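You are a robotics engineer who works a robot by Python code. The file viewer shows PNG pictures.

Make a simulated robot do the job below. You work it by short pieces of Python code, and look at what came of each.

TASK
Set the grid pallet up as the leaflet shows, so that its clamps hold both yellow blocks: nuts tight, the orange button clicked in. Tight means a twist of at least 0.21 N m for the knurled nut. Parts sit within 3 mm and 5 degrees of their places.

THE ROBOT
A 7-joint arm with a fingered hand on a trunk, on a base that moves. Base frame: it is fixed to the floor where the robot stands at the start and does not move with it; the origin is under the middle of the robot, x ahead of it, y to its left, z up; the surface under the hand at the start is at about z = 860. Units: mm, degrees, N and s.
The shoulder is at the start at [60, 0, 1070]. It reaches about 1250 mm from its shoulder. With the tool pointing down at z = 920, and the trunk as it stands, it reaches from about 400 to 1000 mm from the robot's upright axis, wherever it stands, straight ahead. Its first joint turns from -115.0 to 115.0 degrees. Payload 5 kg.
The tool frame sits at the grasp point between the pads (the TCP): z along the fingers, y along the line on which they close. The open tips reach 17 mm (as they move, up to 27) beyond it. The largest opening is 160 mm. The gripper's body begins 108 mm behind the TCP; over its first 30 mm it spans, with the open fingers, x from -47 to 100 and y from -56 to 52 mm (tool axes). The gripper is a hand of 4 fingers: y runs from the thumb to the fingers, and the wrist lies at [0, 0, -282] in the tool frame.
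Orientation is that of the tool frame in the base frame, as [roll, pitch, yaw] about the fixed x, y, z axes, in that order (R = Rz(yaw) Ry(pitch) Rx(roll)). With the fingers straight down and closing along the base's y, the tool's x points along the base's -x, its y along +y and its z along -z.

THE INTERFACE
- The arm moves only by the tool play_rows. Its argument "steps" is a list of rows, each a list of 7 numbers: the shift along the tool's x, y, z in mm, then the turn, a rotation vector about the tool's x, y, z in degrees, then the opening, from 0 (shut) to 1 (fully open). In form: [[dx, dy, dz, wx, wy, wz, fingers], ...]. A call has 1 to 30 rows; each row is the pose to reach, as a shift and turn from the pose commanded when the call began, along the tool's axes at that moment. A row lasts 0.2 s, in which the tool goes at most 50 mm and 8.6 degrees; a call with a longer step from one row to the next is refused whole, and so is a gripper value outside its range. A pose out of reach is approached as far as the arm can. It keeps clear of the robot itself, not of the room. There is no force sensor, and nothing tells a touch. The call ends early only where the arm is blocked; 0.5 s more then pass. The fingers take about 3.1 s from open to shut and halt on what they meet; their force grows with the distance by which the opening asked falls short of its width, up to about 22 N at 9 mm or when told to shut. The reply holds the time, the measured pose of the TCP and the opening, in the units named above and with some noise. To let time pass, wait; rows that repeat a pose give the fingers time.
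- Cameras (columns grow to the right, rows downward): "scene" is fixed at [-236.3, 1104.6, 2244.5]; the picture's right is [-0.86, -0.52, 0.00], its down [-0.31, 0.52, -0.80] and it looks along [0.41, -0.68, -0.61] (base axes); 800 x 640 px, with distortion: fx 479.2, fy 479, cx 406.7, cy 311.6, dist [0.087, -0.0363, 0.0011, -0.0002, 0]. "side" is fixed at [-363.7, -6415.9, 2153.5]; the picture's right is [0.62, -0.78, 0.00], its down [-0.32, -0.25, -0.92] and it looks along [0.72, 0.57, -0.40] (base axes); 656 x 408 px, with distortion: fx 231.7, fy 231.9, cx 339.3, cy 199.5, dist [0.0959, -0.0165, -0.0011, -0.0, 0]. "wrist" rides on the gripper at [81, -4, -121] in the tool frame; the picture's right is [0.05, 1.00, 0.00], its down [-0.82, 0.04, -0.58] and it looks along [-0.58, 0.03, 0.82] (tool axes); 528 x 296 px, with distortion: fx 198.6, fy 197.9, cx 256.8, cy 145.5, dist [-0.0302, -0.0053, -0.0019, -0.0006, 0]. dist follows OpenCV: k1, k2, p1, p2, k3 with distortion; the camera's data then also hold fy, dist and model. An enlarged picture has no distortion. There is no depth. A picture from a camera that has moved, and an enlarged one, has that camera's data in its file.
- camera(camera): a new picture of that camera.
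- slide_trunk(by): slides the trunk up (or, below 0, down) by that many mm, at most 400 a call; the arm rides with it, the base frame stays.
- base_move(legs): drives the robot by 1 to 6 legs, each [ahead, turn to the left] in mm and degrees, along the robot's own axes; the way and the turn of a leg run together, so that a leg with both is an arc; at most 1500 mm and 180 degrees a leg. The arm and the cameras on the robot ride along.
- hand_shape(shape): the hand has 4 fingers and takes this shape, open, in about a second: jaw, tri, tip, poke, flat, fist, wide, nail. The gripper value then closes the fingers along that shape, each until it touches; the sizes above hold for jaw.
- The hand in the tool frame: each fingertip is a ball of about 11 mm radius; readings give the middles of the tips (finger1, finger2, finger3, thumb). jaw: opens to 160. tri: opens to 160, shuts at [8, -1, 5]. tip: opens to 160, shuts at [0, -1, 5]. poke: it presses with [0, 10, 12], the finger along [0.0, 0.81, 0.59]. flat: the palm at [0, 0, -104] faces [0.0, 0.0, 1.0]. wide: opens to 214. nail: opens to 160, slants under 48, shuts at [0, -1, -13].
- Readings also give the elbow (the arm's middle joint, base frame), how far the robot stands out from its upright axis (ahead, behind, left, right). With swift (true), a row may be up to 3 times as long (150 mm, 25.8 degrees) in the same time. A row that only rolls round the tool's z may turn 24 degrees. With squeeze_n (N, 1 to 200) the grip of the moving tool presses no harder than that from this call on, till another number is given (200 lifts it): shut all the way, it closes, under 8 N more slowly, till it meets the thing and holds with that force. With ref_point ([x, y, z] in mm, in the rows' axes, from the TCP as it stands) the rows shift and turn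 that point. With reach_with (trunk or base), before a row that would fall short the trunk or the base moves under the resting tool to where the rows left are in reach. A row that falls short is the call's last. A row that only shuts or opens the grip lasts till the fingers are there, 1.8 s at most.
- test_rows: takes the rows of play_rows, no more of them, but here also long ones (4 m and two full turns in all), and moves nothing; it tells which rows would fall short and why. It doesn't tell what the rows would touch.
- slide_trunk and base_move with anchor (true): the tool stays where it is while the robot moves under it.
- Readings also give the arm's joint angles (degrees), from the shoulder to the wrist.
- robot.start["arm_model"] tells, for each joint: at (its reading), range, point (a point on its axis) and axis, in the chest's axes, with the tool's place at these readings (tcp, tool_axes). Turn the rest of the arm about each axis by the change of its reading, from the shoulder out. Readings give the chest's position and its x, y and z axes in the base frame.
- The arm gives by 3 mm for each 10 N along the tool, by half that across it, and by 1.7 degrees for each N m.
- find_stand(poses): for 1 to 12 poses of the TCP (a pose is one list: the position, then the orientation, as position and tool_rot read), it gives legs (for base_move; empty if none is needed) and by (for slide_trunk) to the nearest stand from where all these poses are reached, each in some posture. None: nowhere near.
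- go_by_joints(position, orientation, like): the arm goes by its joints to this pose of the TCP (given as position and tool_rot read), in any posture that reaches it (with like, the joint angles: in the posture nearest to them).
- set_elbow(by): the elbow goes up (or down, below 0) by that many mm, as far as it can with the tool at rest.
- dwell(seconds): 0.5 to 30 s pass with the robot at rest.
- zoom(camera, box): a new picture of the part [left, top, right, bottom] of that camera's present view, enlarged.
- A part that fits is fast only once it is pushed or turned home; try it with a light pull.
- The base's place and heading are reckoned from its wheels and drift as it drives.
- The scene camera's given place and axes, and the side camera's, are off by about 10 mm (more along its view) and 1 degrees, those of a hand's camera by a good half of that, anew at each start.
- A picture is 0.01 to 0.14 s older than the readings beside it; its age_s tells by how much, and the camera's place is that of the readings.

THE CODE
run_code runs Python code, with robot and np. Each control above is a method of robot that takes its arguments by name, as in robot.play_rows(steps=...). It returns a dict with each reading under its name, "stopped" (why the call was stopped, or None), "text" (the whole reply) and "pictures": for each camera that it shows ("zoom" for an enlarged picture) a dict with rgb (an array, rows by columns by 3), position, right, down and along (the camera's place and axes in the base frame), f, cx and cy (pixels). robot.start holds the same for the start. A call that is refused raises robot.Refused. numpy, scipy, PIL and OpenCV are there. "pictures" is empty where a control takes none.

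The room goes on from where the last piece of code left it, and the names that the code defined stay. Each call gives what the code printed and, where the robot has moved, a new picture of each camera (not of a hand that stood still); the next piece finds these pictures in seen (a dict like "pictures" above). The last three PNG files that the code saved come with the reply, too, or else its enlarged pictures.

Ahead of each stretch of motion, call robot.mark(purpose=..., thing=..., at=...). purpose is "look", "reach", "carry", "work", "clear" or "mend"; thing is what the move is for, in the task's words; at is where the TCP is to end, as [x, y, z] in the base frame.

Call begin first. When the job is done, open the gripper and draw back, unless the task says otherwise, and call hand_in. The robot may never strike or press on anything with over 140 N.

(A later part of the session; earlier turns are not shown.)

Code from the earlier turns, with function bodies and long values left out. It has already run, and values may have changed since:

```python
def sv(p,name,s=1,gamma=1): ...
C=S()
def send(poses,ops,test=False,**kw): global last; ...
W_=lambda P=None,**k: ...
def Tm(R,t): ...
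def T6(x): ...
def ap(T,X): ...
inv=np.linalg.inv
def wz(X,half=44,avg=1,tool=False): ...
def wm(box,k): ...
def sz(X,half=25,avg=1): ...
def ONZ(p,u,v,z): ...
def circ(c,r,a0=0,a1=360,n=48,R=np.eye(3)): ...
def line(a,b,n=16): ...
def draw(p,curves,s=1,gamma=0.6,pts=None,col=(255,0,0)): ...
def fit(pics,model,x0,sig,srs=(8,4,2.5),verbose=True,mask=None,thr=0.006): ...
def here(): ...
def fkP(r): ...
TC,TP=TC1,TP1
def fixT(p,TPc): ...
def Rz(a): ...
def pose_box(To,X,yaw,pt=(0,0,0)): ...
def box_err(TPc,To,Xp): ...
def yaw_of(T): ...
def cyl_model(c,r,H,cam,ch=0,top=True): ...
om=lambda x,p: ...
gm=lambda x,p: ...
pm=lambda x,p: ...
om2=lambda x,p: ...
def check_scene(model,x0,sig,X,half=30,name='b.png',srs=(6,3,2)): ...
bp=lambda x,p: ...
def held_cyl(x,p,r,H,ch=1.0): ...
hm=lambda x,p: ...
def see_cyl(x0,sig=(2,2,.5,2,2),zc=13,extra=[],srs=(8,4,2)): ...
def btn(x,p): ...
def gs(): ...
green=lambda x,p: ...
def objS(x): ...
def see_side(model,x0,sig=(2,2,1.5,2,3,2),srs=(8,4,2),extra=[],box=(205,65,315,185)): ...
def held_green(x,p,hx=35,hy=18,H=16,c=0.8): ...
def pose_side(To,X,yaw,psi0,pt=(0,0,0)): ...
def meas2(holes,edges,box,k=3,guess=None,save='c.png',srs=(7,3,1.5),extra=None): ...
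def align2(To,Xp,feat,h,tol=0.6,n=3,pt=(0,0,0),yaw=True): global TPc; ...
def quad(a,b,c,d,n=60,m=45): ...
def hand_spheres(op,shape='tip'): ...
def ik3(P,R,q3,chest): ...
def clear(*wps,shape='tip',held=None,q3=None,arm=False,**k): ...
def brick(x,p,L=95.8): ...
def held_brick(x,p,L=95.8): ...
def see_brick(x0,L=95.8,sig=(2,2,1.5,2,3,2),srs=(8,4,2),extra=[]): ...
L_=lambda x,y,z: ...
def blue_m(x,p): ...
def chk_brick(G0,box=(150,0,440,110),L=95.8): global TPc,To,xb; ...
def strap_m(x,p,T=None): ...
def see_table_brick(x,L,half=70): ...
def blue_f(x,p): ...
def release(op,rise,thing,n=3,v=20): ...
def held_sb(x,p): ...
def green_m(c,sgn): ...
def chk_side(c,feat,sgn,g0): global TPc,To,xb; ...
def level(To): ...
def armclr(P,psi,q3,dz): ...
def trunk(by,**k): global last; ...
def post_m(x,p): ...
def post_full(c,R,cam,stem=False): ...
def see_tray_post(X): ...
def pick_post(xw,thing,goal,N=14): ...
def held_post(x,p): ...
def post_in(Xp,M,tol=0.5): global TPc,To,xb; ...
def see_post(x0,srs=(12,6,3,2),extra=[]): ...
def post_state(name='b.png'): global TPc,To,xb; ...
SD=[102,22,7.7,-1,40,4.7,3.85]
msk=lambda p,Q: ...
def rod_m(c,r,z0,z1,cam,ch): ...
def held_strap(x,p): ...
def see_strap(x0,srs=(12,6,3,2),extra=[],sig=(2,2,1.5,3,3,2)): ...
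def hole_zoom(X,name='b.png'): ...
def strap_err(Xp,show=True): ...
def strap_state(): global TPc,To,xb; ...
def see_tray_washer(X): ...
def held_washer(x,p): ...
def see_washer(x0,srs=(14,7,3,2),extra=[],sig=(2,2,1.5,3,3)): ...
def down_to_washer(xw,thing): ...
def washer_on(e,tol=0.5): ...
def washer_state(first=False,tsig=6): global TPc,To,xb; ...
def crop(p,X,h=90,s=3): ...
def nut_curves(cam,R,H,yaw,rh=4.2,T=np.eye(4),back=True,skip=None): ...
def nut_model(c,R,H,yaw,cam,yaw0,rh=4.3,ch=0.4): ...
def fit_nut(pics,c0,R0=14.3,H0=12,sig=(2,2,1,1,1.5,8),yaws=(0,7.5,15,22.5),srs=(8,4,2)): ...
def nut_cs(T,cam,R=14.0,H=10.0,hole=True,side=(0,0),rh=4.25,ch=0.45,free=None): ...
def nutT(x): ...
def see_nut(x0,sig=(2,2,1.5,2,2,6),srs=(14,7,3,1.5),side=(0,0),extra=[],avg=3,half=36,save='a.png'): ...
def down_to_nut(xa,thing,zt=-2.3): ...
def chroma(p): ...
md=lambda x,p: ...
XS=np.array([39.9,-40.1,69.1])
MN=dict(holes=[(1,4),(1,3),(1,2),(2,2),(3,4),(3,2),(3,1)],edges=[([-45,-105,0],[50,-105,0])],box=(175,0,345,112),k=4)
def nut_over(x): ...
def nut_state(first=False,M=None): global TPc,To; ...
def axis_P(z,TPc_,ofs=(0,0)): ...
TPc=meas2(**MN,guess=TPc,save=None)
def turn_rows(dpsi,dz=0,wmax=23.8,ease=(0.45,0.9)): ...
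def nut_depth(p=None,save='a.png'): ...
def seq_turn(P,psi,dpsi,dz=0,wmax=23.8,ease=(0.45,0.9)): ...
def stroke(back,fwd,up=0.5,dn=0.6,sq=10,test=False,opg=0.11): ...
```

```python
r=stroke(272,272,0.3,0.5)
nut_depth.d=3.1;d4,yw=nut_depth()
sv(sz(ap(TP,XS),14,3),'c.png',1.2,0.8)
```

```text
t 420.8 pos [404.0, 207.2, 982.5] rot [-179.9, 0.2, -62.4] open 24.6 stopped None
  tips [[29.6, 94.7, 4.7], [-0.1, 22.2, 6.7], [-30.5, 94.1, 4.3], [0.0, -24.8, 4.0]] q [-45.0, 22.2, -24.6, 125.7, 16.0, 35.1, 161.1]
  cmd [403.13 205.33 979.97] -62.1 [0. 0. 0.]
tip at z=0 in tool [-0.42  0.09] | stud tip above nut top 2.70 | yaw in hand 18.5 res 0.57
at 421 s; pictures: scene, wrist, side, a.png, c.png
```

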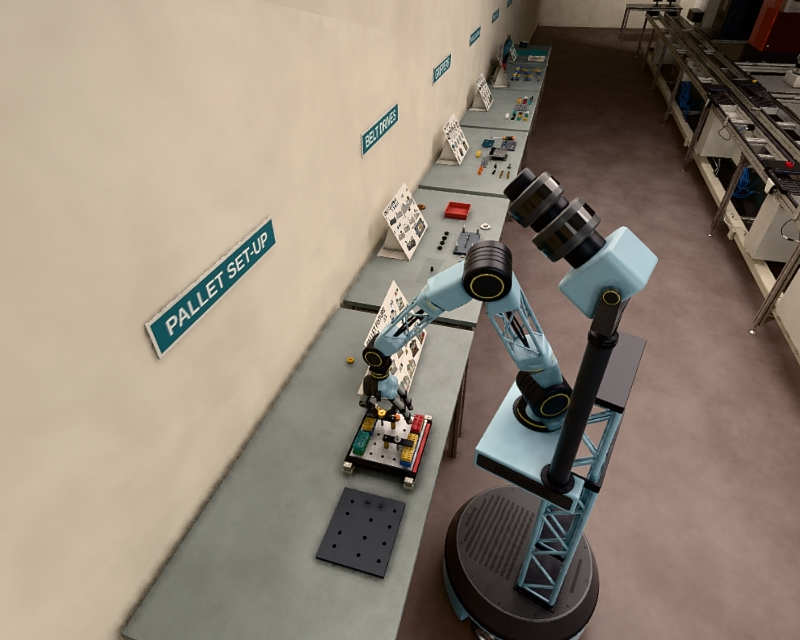

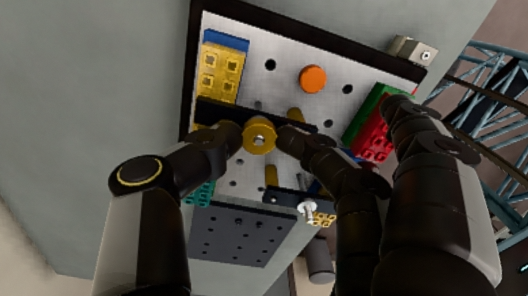

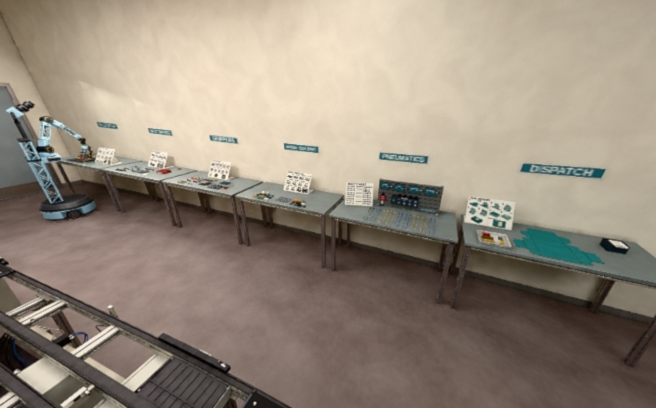

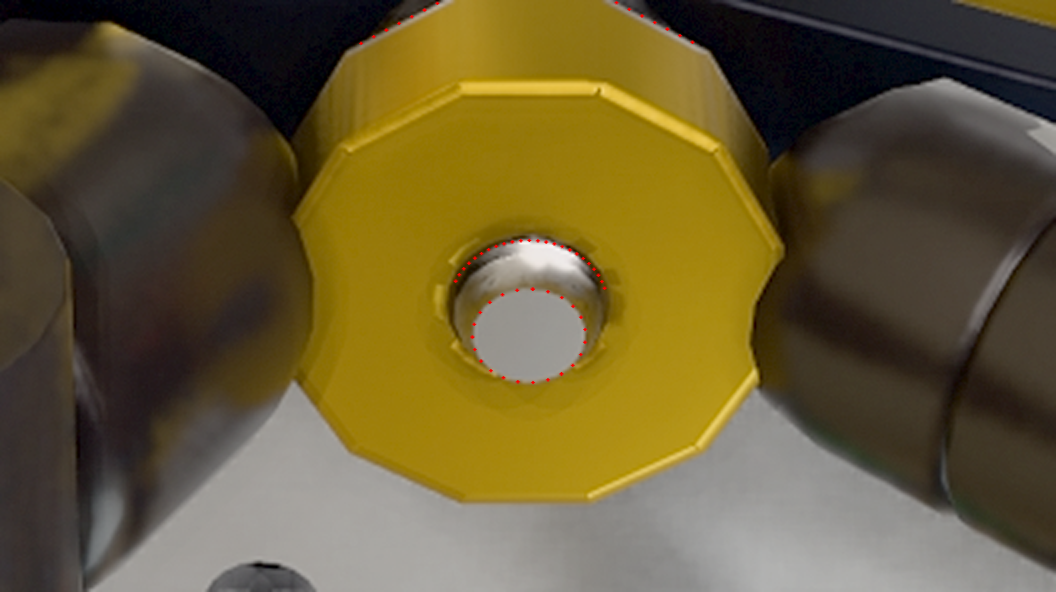

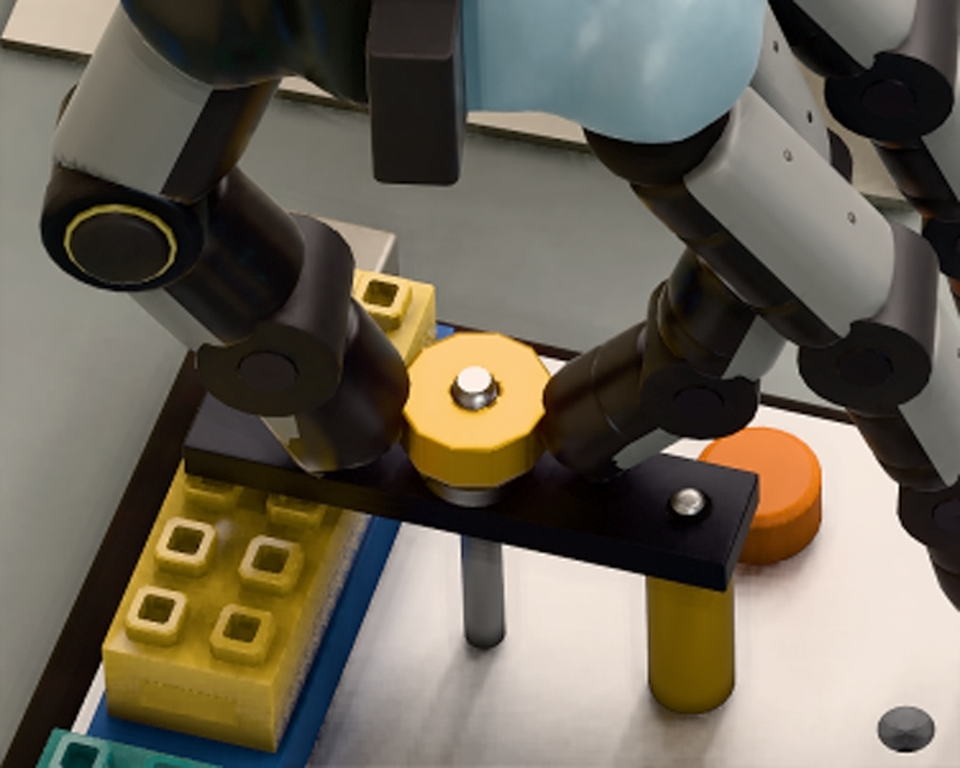

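```python
a=seq_turn(C.P,C.psi,272,0)
a=[(P+[0,0,0.4 if psi<165 else -2.4*min(1,(psi-165)/40)],psi,t) for P,psi,t in a]
poses=[here()]+a+[a[-1]];ops=[0.235]*(1+len(a))+[0.08]
r=send(poses,ops,squeeze_n=200)
TP0=meas2(**dict(MN,holes=[(1,4),(1,3),(1,2),(2,2),(3,4),(3,2)],box=(170,0,345,125)),guess=TPc@T6([0,0,0,0,0,0]),save='c.png')
print('TCP in pallet frame',ap(inv(TP0),C.P))
def nut_yaw(save='a.png',half=42):
    p=wz([0,0,5],half,3,tool=True);wt=dict(p,T=TC);nut_yaw.pic=wt
    if save: sv(p,save,2,0.6)
    return wt
pA=nut_yaw()
```

```text
t 426.3 pos [403.5, 205.9, 979.8] rot [-180.0, -0.2, -149.9] open 22.9 stopped None
  tips [[30.0, 109.6, -2.6], [0.2, 20.5, 5.9], [-30.3, 110.0, -2.5], [0.0, -22.2, 3.0]] q [10.3, 25.8, 40.0, 125.7, -27.5, 37.3, -70.7]
  cmd [403.13 205.33 977.57] 209.9 [0. 0. 0.]
fit [ 0.04 -0.08  0.48  0.07 -0.04 -0.1 ] sd [0.03 0.03 0.12 0.12 0.13 0.03] n 181 / 206 med px 0.04
TCP in pallet frame [ 39.9  -39.78  65.58]
at 426 s; pictures: scene, wrist, side, c.png, a.png
```

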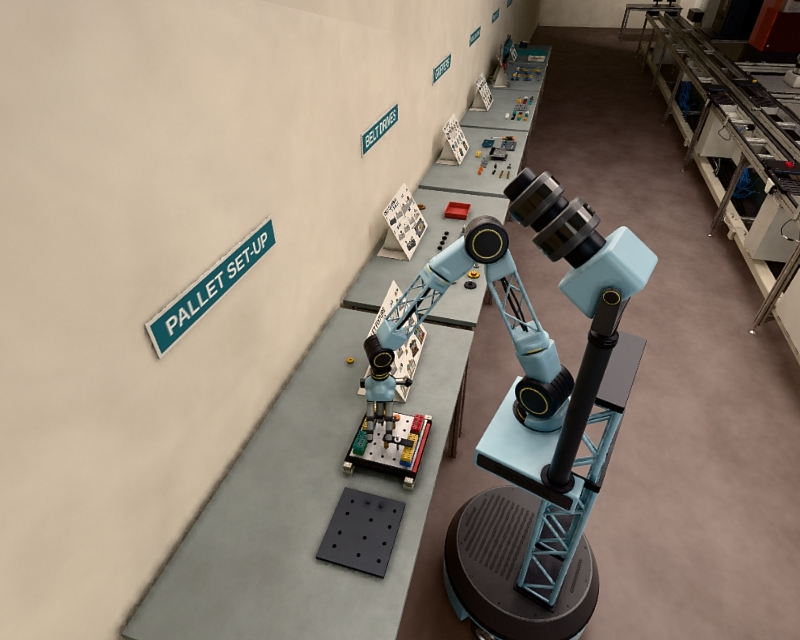

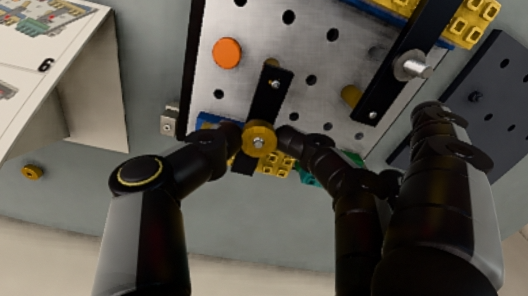

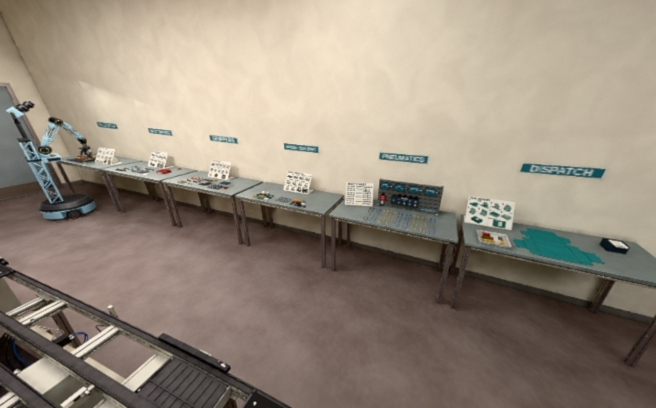

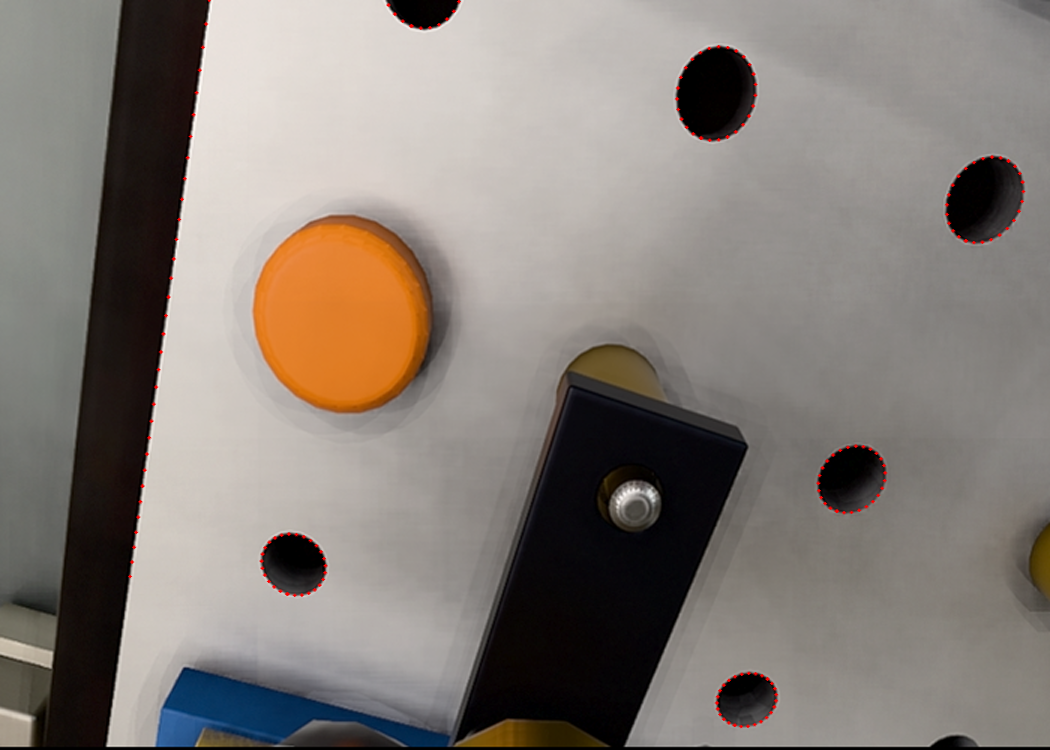

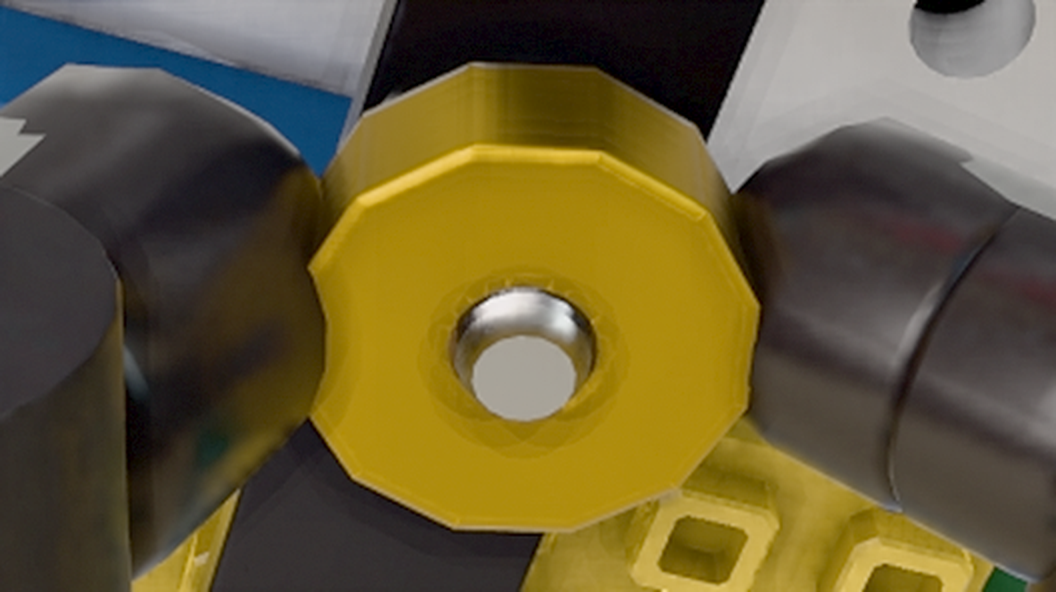

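```python
def slow_turn(d,wmax=9,dz=0):
    b=seq_turn(C.P,C.psi,-d,dz,wmax=wmax,ease=(0.6,));return send(b,[C.op]*len(b))
r=slow_turn(50)
pB=nut_yaw()
TP1=meas2(**dict(MN,holes=[(1,4),(1,3),(2,2),(3,4),(3,2),(3,1)],edges=[([-45,-105,0],[10,-105,0])],box=(150,0,345,125)),guess=TP0,save='c.png')
print('TCP in pallet frame',ap(inv(TP1),C.P))
```

```text
t 428.1 pos [403.8, 205.8, 979.6] rot [-180.0, -0.2, 159.9] open 22.6 stopped None
  tips [[30.5, 99.3, 3.1], [0.6, 19.3, 6.2], [-30.0, 96.0, 4.2], [-0.4, -23.9, 4.4]] q [0.2, 23.1, 27.5, 125.6, -18.0, 35.1, -29.5]
  cmd [403.13 205.33 977.57] 159.9 [0. 0. 0.]
fit [ 0.35  0.74 -0.06  0.02 -0.07 -0.96] sd [0.04 0.03 0.11 0.1  0.16 0.03] n 174 / 190 med px 0.02
TCP in pallet frame [ 40.3  -39.83  65.61]
at 428 s; pictures: scene, wrist, side, a.png, c.png
```

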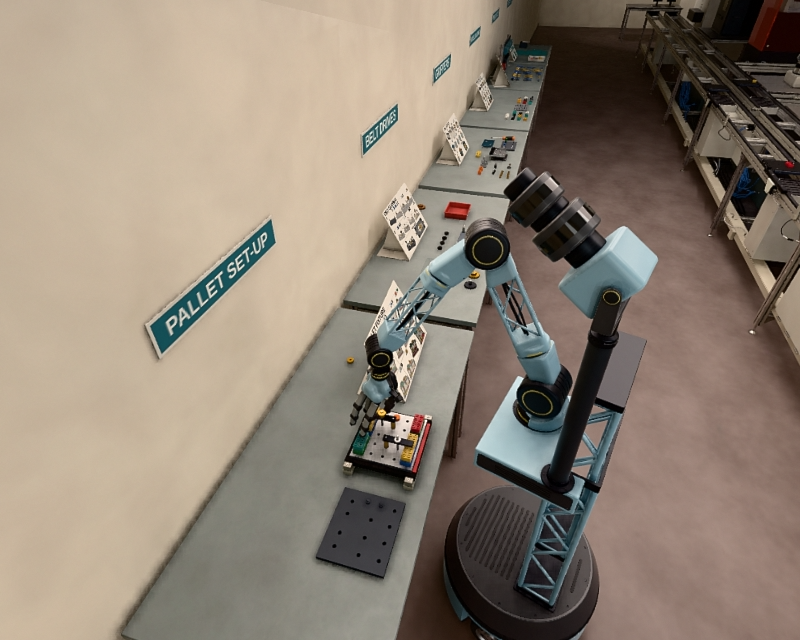

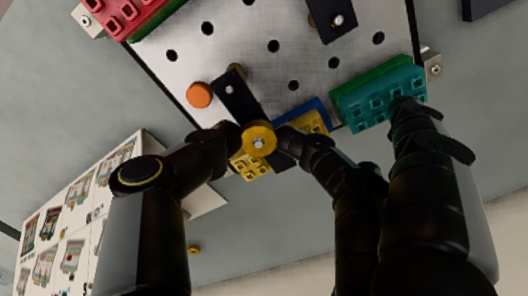

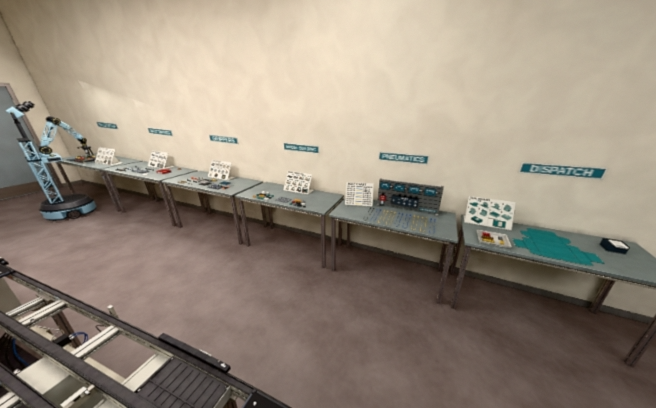

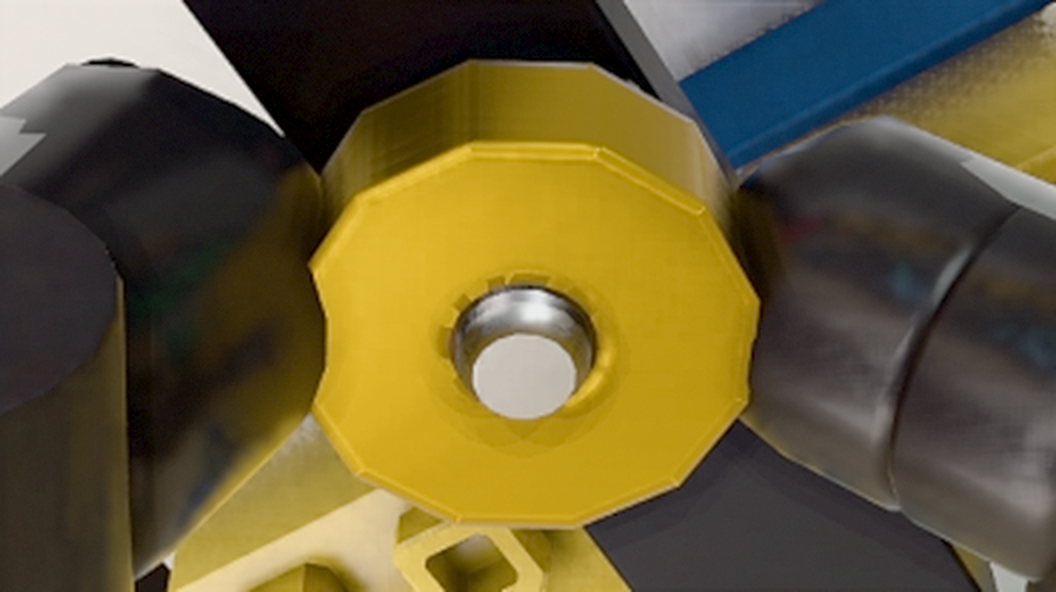

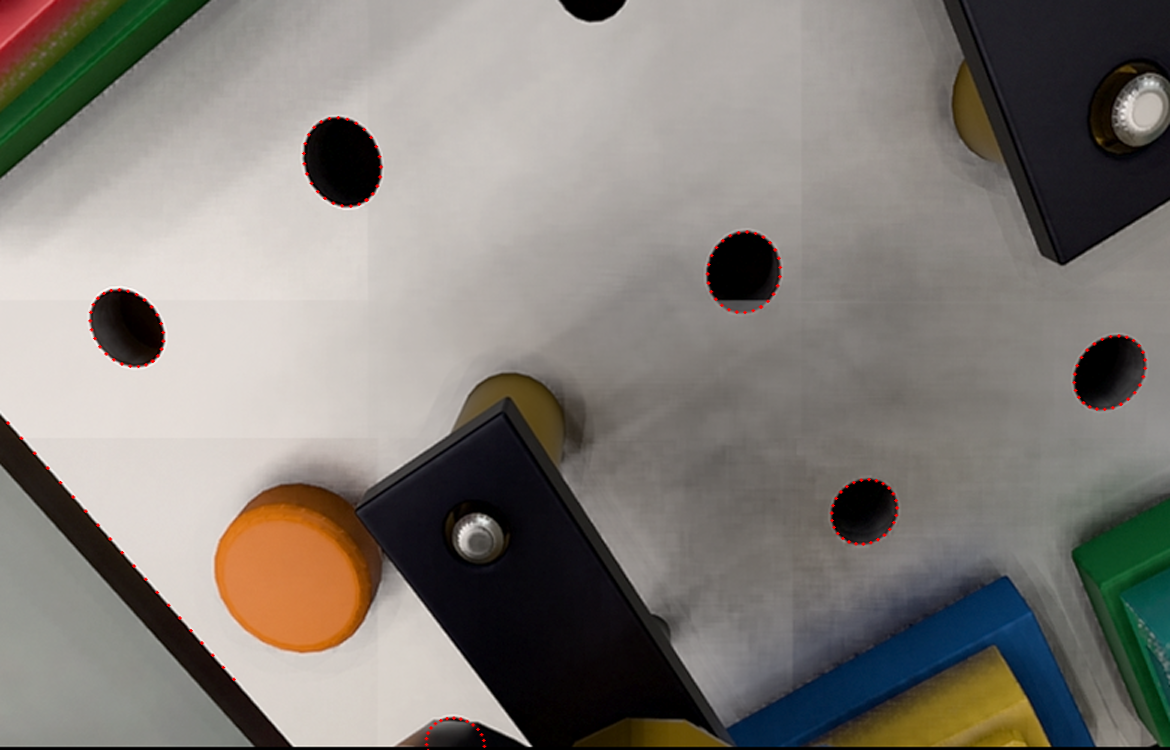

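```python
def short_stroke(pre,back,fwd,wmax=9,opg=0.08):
    poses=[];ops=[];P=C.P;psi=C.psi
    if pre:
        a=seq_turn(P,psi,-pre,wmax=wmax,ease=(0.8,));poses+=a;ops+=[C.op]*len(a);psi-=pre
    poses+=[(P,psi,np.zeros(3))];ops+=[0.22]
    a=seq_turn(P,psi,back,ease=(0.6,));poses+=a+[a[-1]];ops+=[0.22]*len(a)+[opg];psi+=back
    a=seq_turn(P,psi,-fwd,wmax=wmax,ease=(0.6,));poses+=a;ops+=[opg]*len(a)
    return send(poses,ops,squeeze_n=200)
r=short_stroke(10,60,50)
pC=nut_yaw()
MT=dict(MN,holes=[(1,4),(1,3),(2,2),(3,2),(3,1)],edges=[([-45,-105,0],[10,-105,0])],box=(150,0,345,125))
TP2=meas2(**MT,guess=TP1,save='c.png')
print('TCP in pallet frame',ap(inv(TP2),C.P))
```

```text
t 433.1 pos [404.0, 205.6, 979.5] rot [179.9, -0.2, 159.9] open 22.4 stopped None
  tips [[29.5, 94.2, 3.6], [-0.2, 21.4, 5.6], [-30.4, 99.2, 3.4], [-0.4, -23.9, 4.4]] q [0.6, 23.1, 28.1, 125.7, -18.4, 35.2, -29.2]
  cmd [403.13 205.33 977.57] 159.9 [0. 0. 0.]
fit [-0.22 -0.24  0.16 -0.05 -0.07  0.33] sd [0.04 0.03 0.11 0.1  0.16 0.03] n 160 / 162 med px 0.02
TCP in pallet frame [ 40.37 -39.89  65.36]
at 433 s; pictures: scene, wrist, side, a.png, c.png
```

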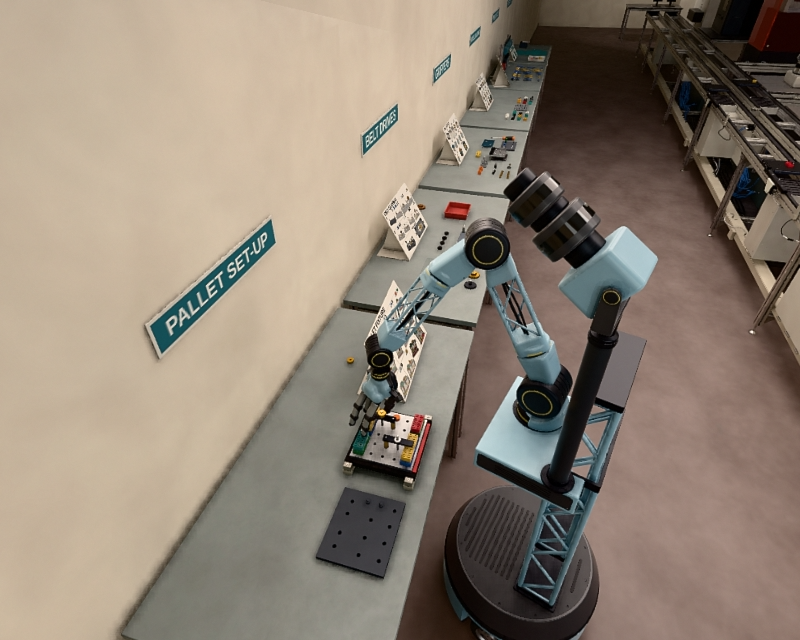

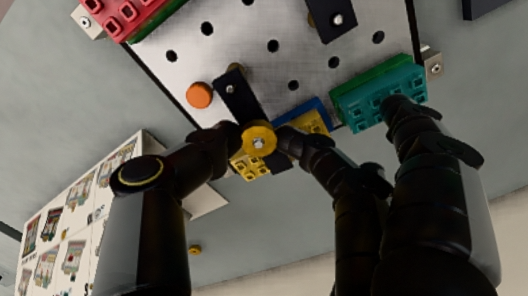

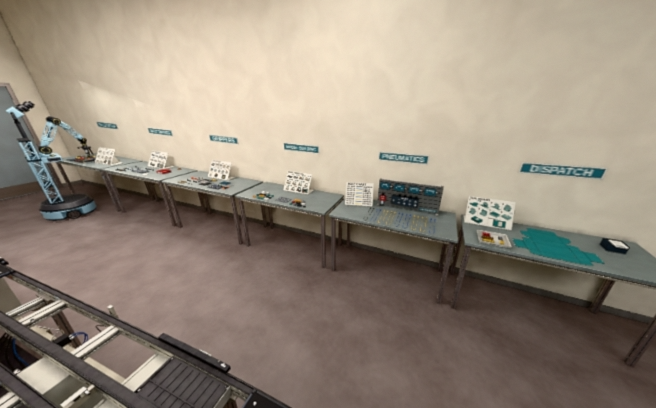

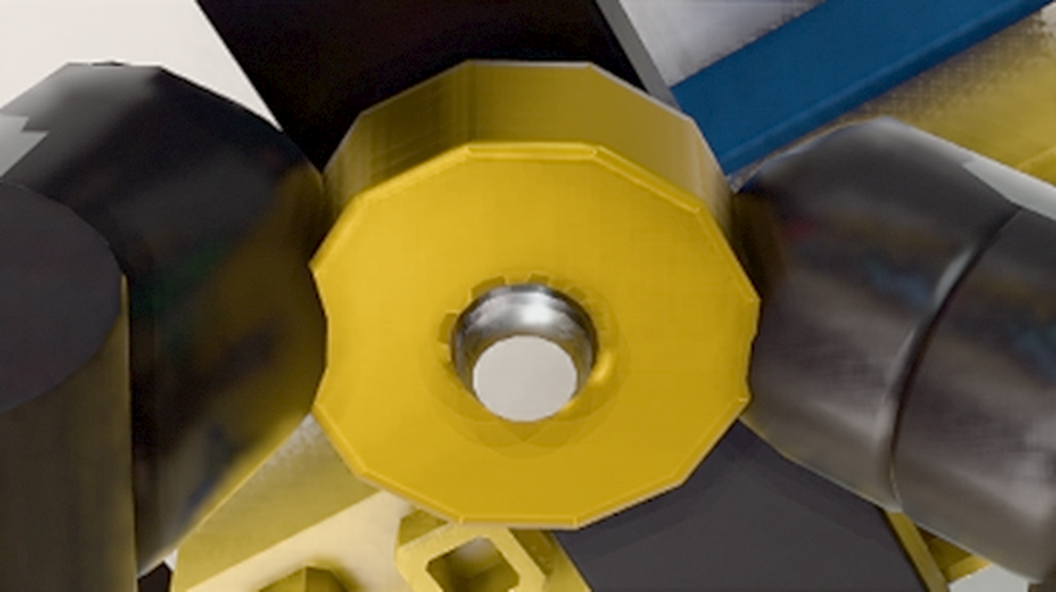

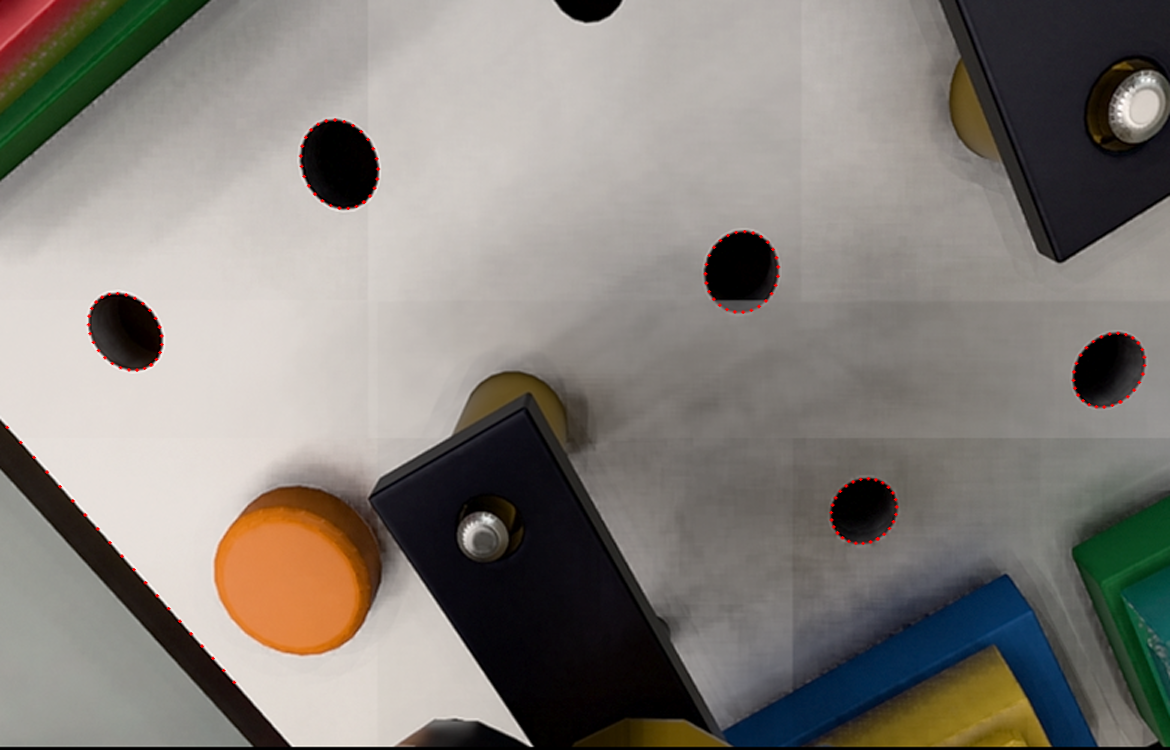

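```python
print(SD)
ps=sz(ap(TP,[40,-40,45]),18,4);sv(ps,'b.png',1.4,0.7)
m=wm([190,50,330,190],5);mt=fixT(m,TP2)
def loc(p,u,v,z): return ap(inv(TP),ONZ(p,u,v,TP[2,3]+z))
sv(draw(mt,[ap(TP,line([x0,y0,47.7],[x1,y1,47.7],30)) for x0,y0,x1,y1 in ((-10,-51,92,-51),(-10,-29,92,-29),(-10,-51,-10,-29))]+[ap(TP,circ([0,-40,50],2,n=16))],1.5,0.55),'c.png')
```

```text
[102, 22, 7.7, -1, 40, 4.7, 3.85]
at 433 s; pictures: b.png, c.png
```

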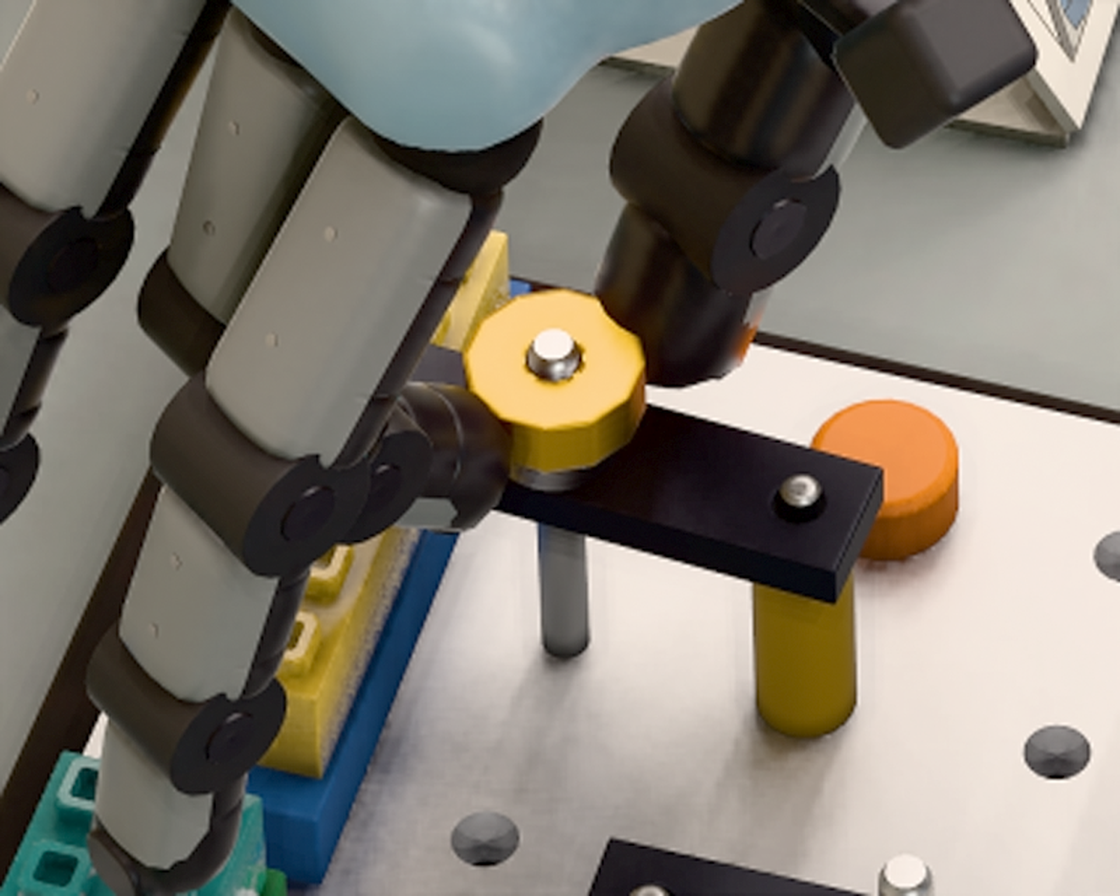

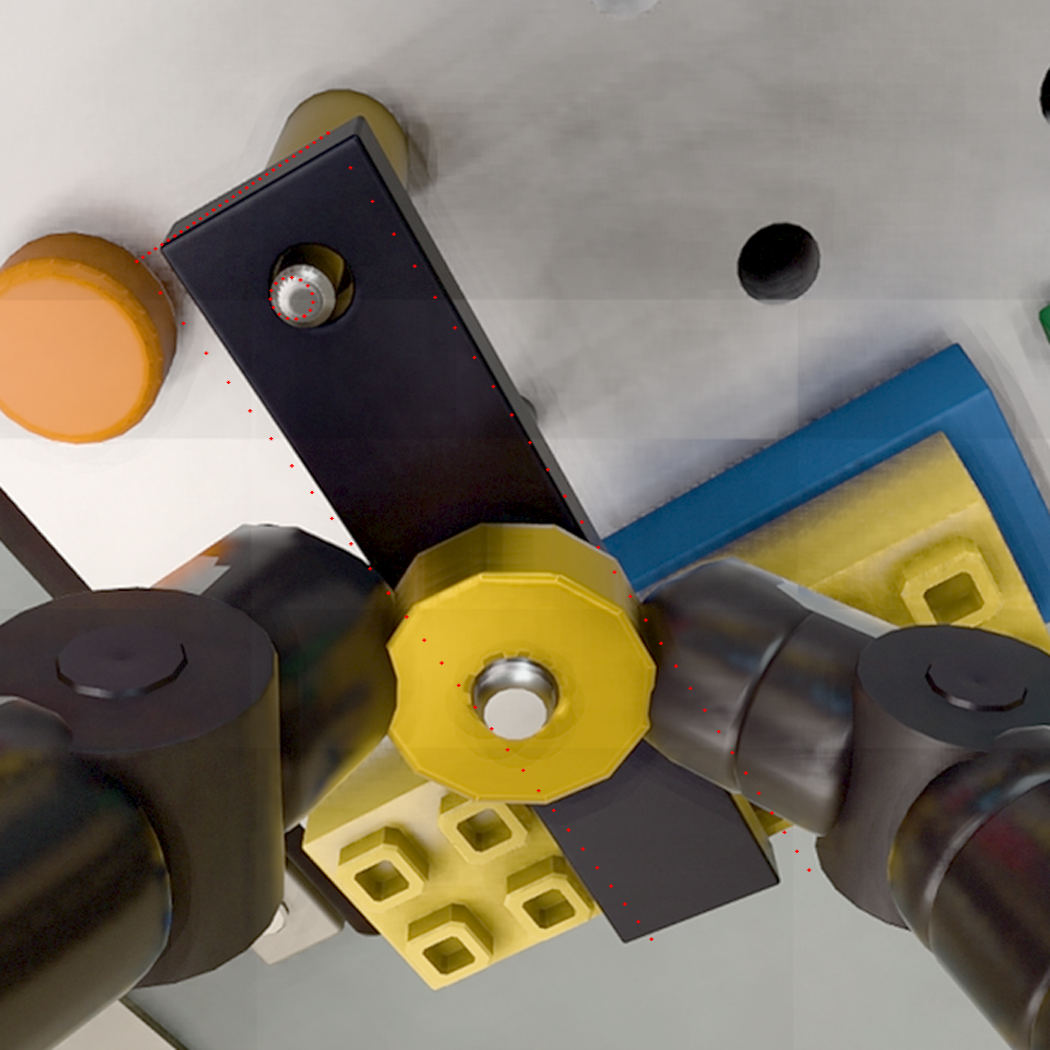

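```python
def strap_fit(p,c,sgn,x0=(0,0,0),ends=((-49,-18),(-49,-22),(35,51),(40,51)),pin=True,save='c.png'):
    """p in true frame; c: stud xy; sgn +1: pin end toward -x"""
    def md(x,p):
        T=TP@Tm(Rz(x[2]+(0 if sgn>0 else 180)),[c[0]+x[0],c[1]+x[1],47.7]);(a0,a1),(b0,b1),(c0,c1),(d0,d1)=ends
        cs=[line([a0,-10.9,0],[a1,-10.9,0],14),line([c0,-10.9,0],[c1,-10.9,0],8),line([d0,10.9,0],[d1,10.9,0],6),line([52,-9,0],[52,9,0],8),line([b0,11,-7.5],[b1,11,-7.5],12)]
        return [ap(T,q) for q in cs]
    x=fit([p],md,x0,[1,1,3],srs=(8,4,2))
    if save: sv(draw(p,md(x,p),1.5,0.55),save)
    return x
xs=strap_fit(mt,(40,-40),1,(0,0.4,-3))
print('pin top',loc(mt,302/1.5,298/1.5,50))
```

```text
fit [-0.38 -0.51 -3.36] sd [0.09 0.04 0.06] n 48 / 48 med px 0.41
pin top [  0.55 -39.14  50.  ]
at 433 s; pictures: c.png
```

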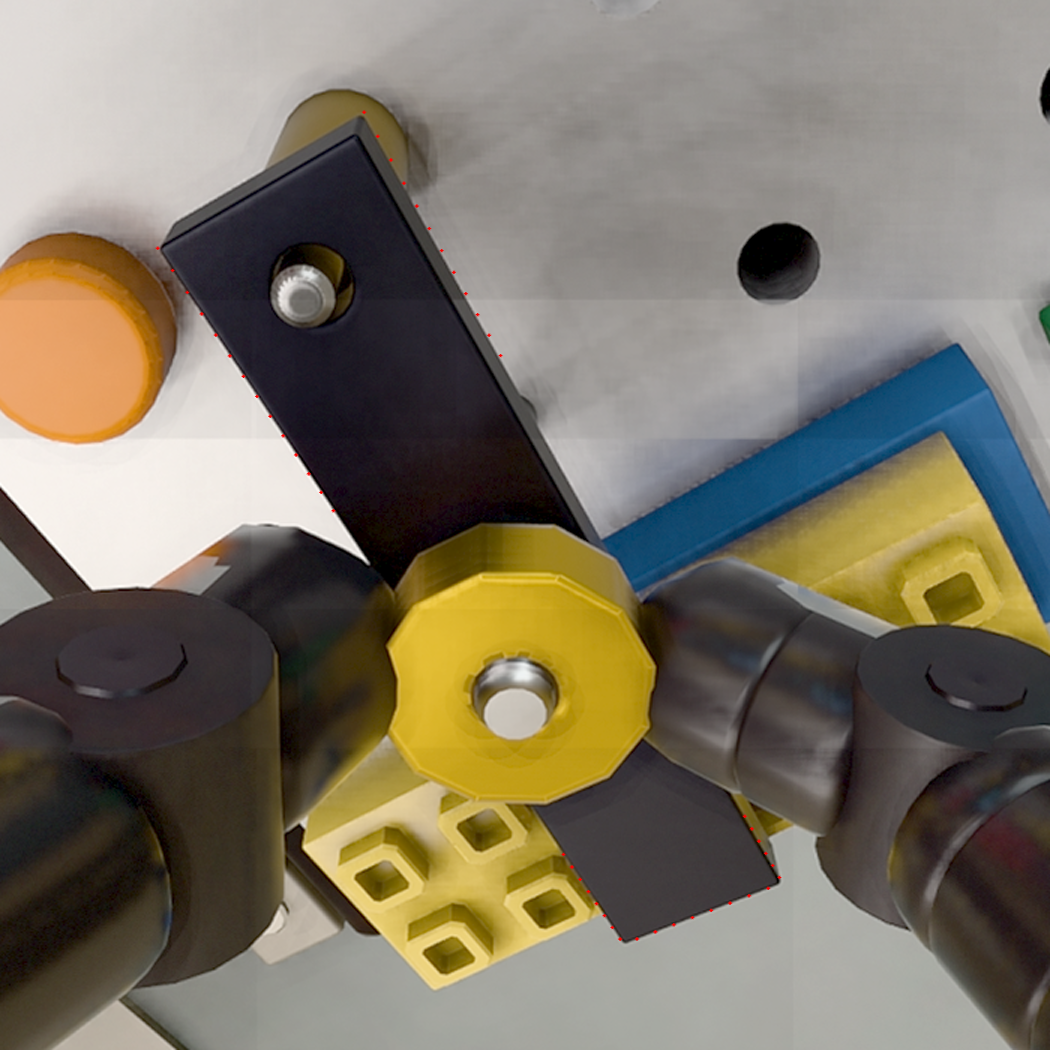

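```python
r=short_stroke(10,60,50)
pD=nut_yaw()
TP3=meas2(**MT,guess=TP2,save=None)
print('TCP in pallet frame',ap(inv(TP3),C.P))
mt=fixT(wm([190,50,330,190],5),TP3);xs=strap_fit(mt,(40,-40),1,xs)
```

```text
t 438.3 pos [403.7, 205.7, 979.7] rot [179.8, 0.0, 159.9] open 22.7 stopped None
  tips [[30.3, 94.1, 5.0], [-0.2, 21.4, 5.6], [-29.3, 95.2, 4.6], [-0.4, -23.9, 4.4]] q [0.0, 22.9, 27.3, 125.8, -17.8, 34.9, -29.6]
  cmd [403.13 205.33 977.57] 159.9 [0. 0. 0.]
fit [-0.44 -0.54 -0.07 -0.02  0.03  0.68] sd [0.04 0.04 0.11 0.09 0.16 0.03] n 160 / 162 med px 0.03
TCP in pallet frame [ 40.3  -39.85  65.44]
fit [-0.37 -0.48 -3.31] sd [0.09 0.04 0.06] n 48 / 48 med px 0.36
at 438 s; pictures: scene, wrist, side, a.png, c.png
```

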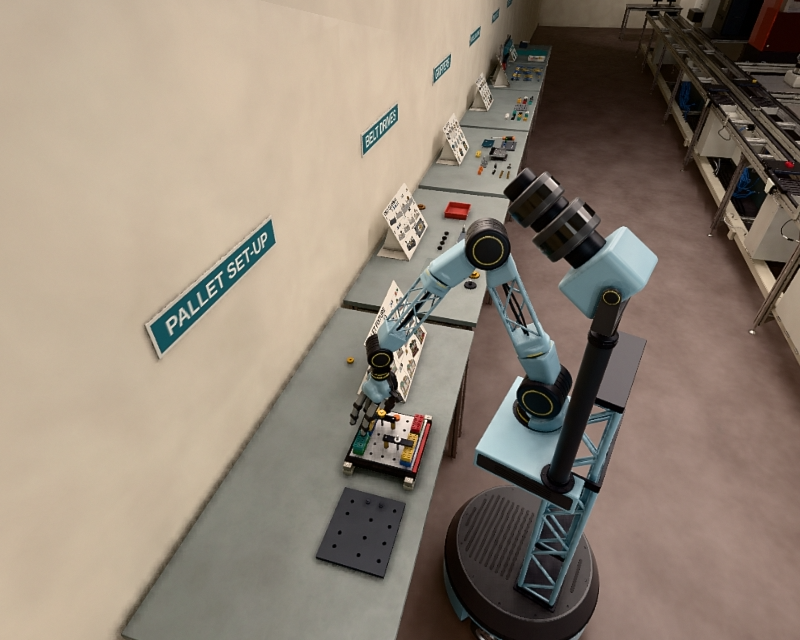

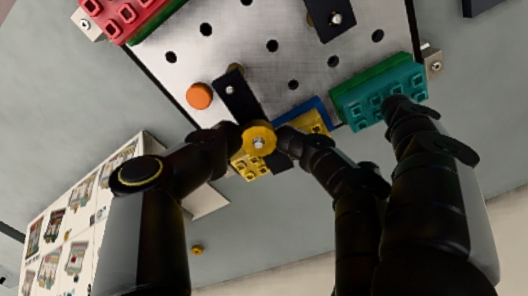

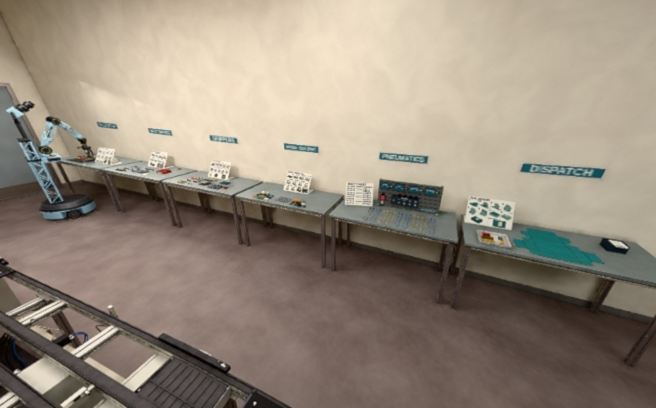

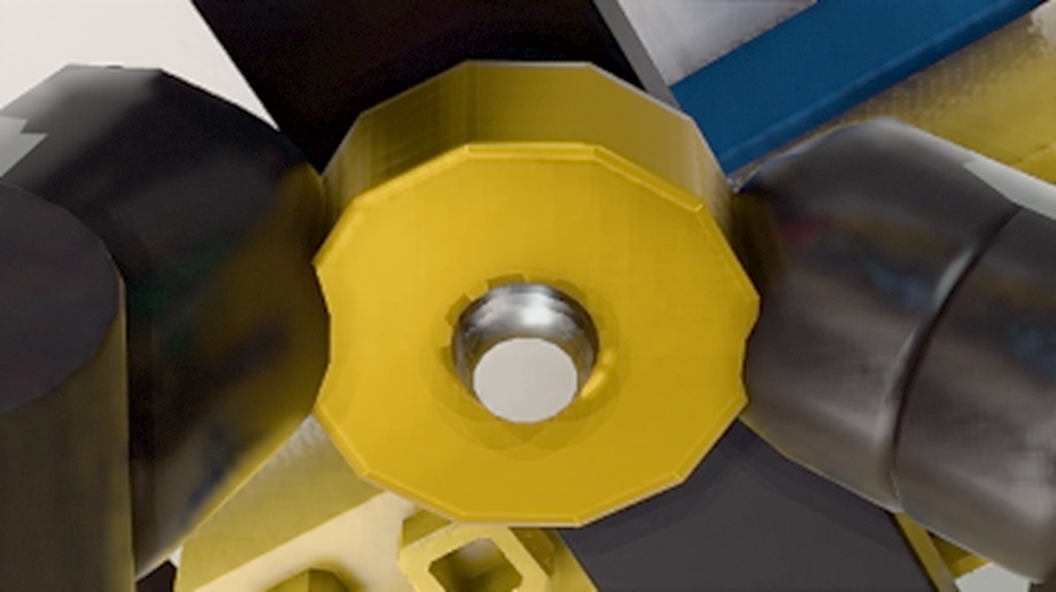

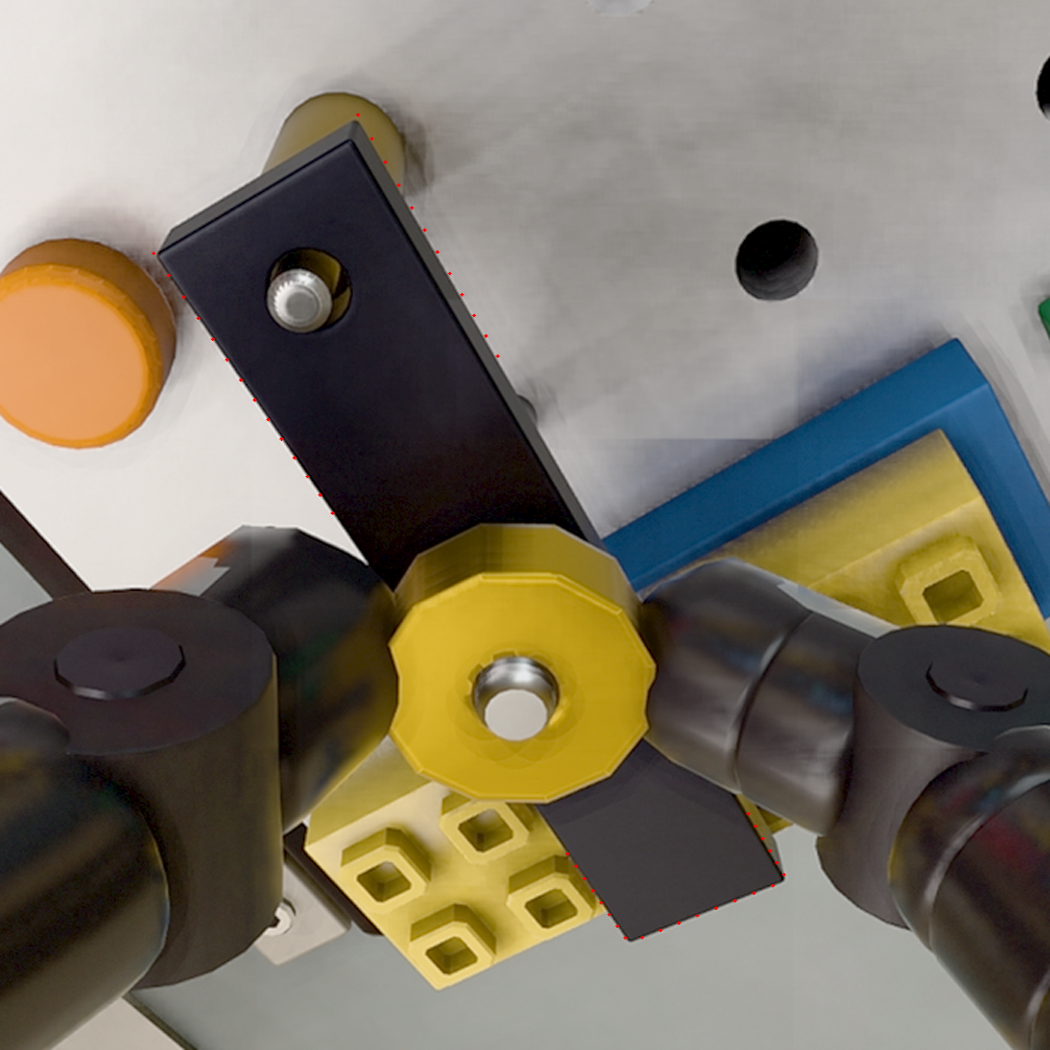

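```python
P=C.P+[0,0,3.0]
a=seq_turn(C.P,C.psi,30,3.0,ease=(0.8,));b=seq_turn(P,C.psi+30,-150,0,wmax=18)
poses=[here()]+a+[a[-1]]+b;ops=[0.22]*(1+len(a))+[0.11]*(1+len(b))
r=send(poses,ops,squeeze_n=12)
pE=nut_yaw()
sv(sz(ap(TP,XS),14,3),'c.png',1.2,0.8)
```

```text
t 443.3 pos [404.4, 204.9, 981.2] rot [179.9, -0.3, 39.8] open 24.3 stopped None
  tips [[30.3, 96.2, 3.8], [-0.2, 21.4, 5.6], [-30.0, 94.2, 3.4], [0.3, -23.9, 3.2]] q [-24.4, 20.4, -0.8, 125.7, 0.6, 33.7, 73.4]
  cmd [403.13 205.33 980.57] 39.9 [0. 0. 0.]
at 443 s; pictures: scene, wrist, side, a.png, c.png
```

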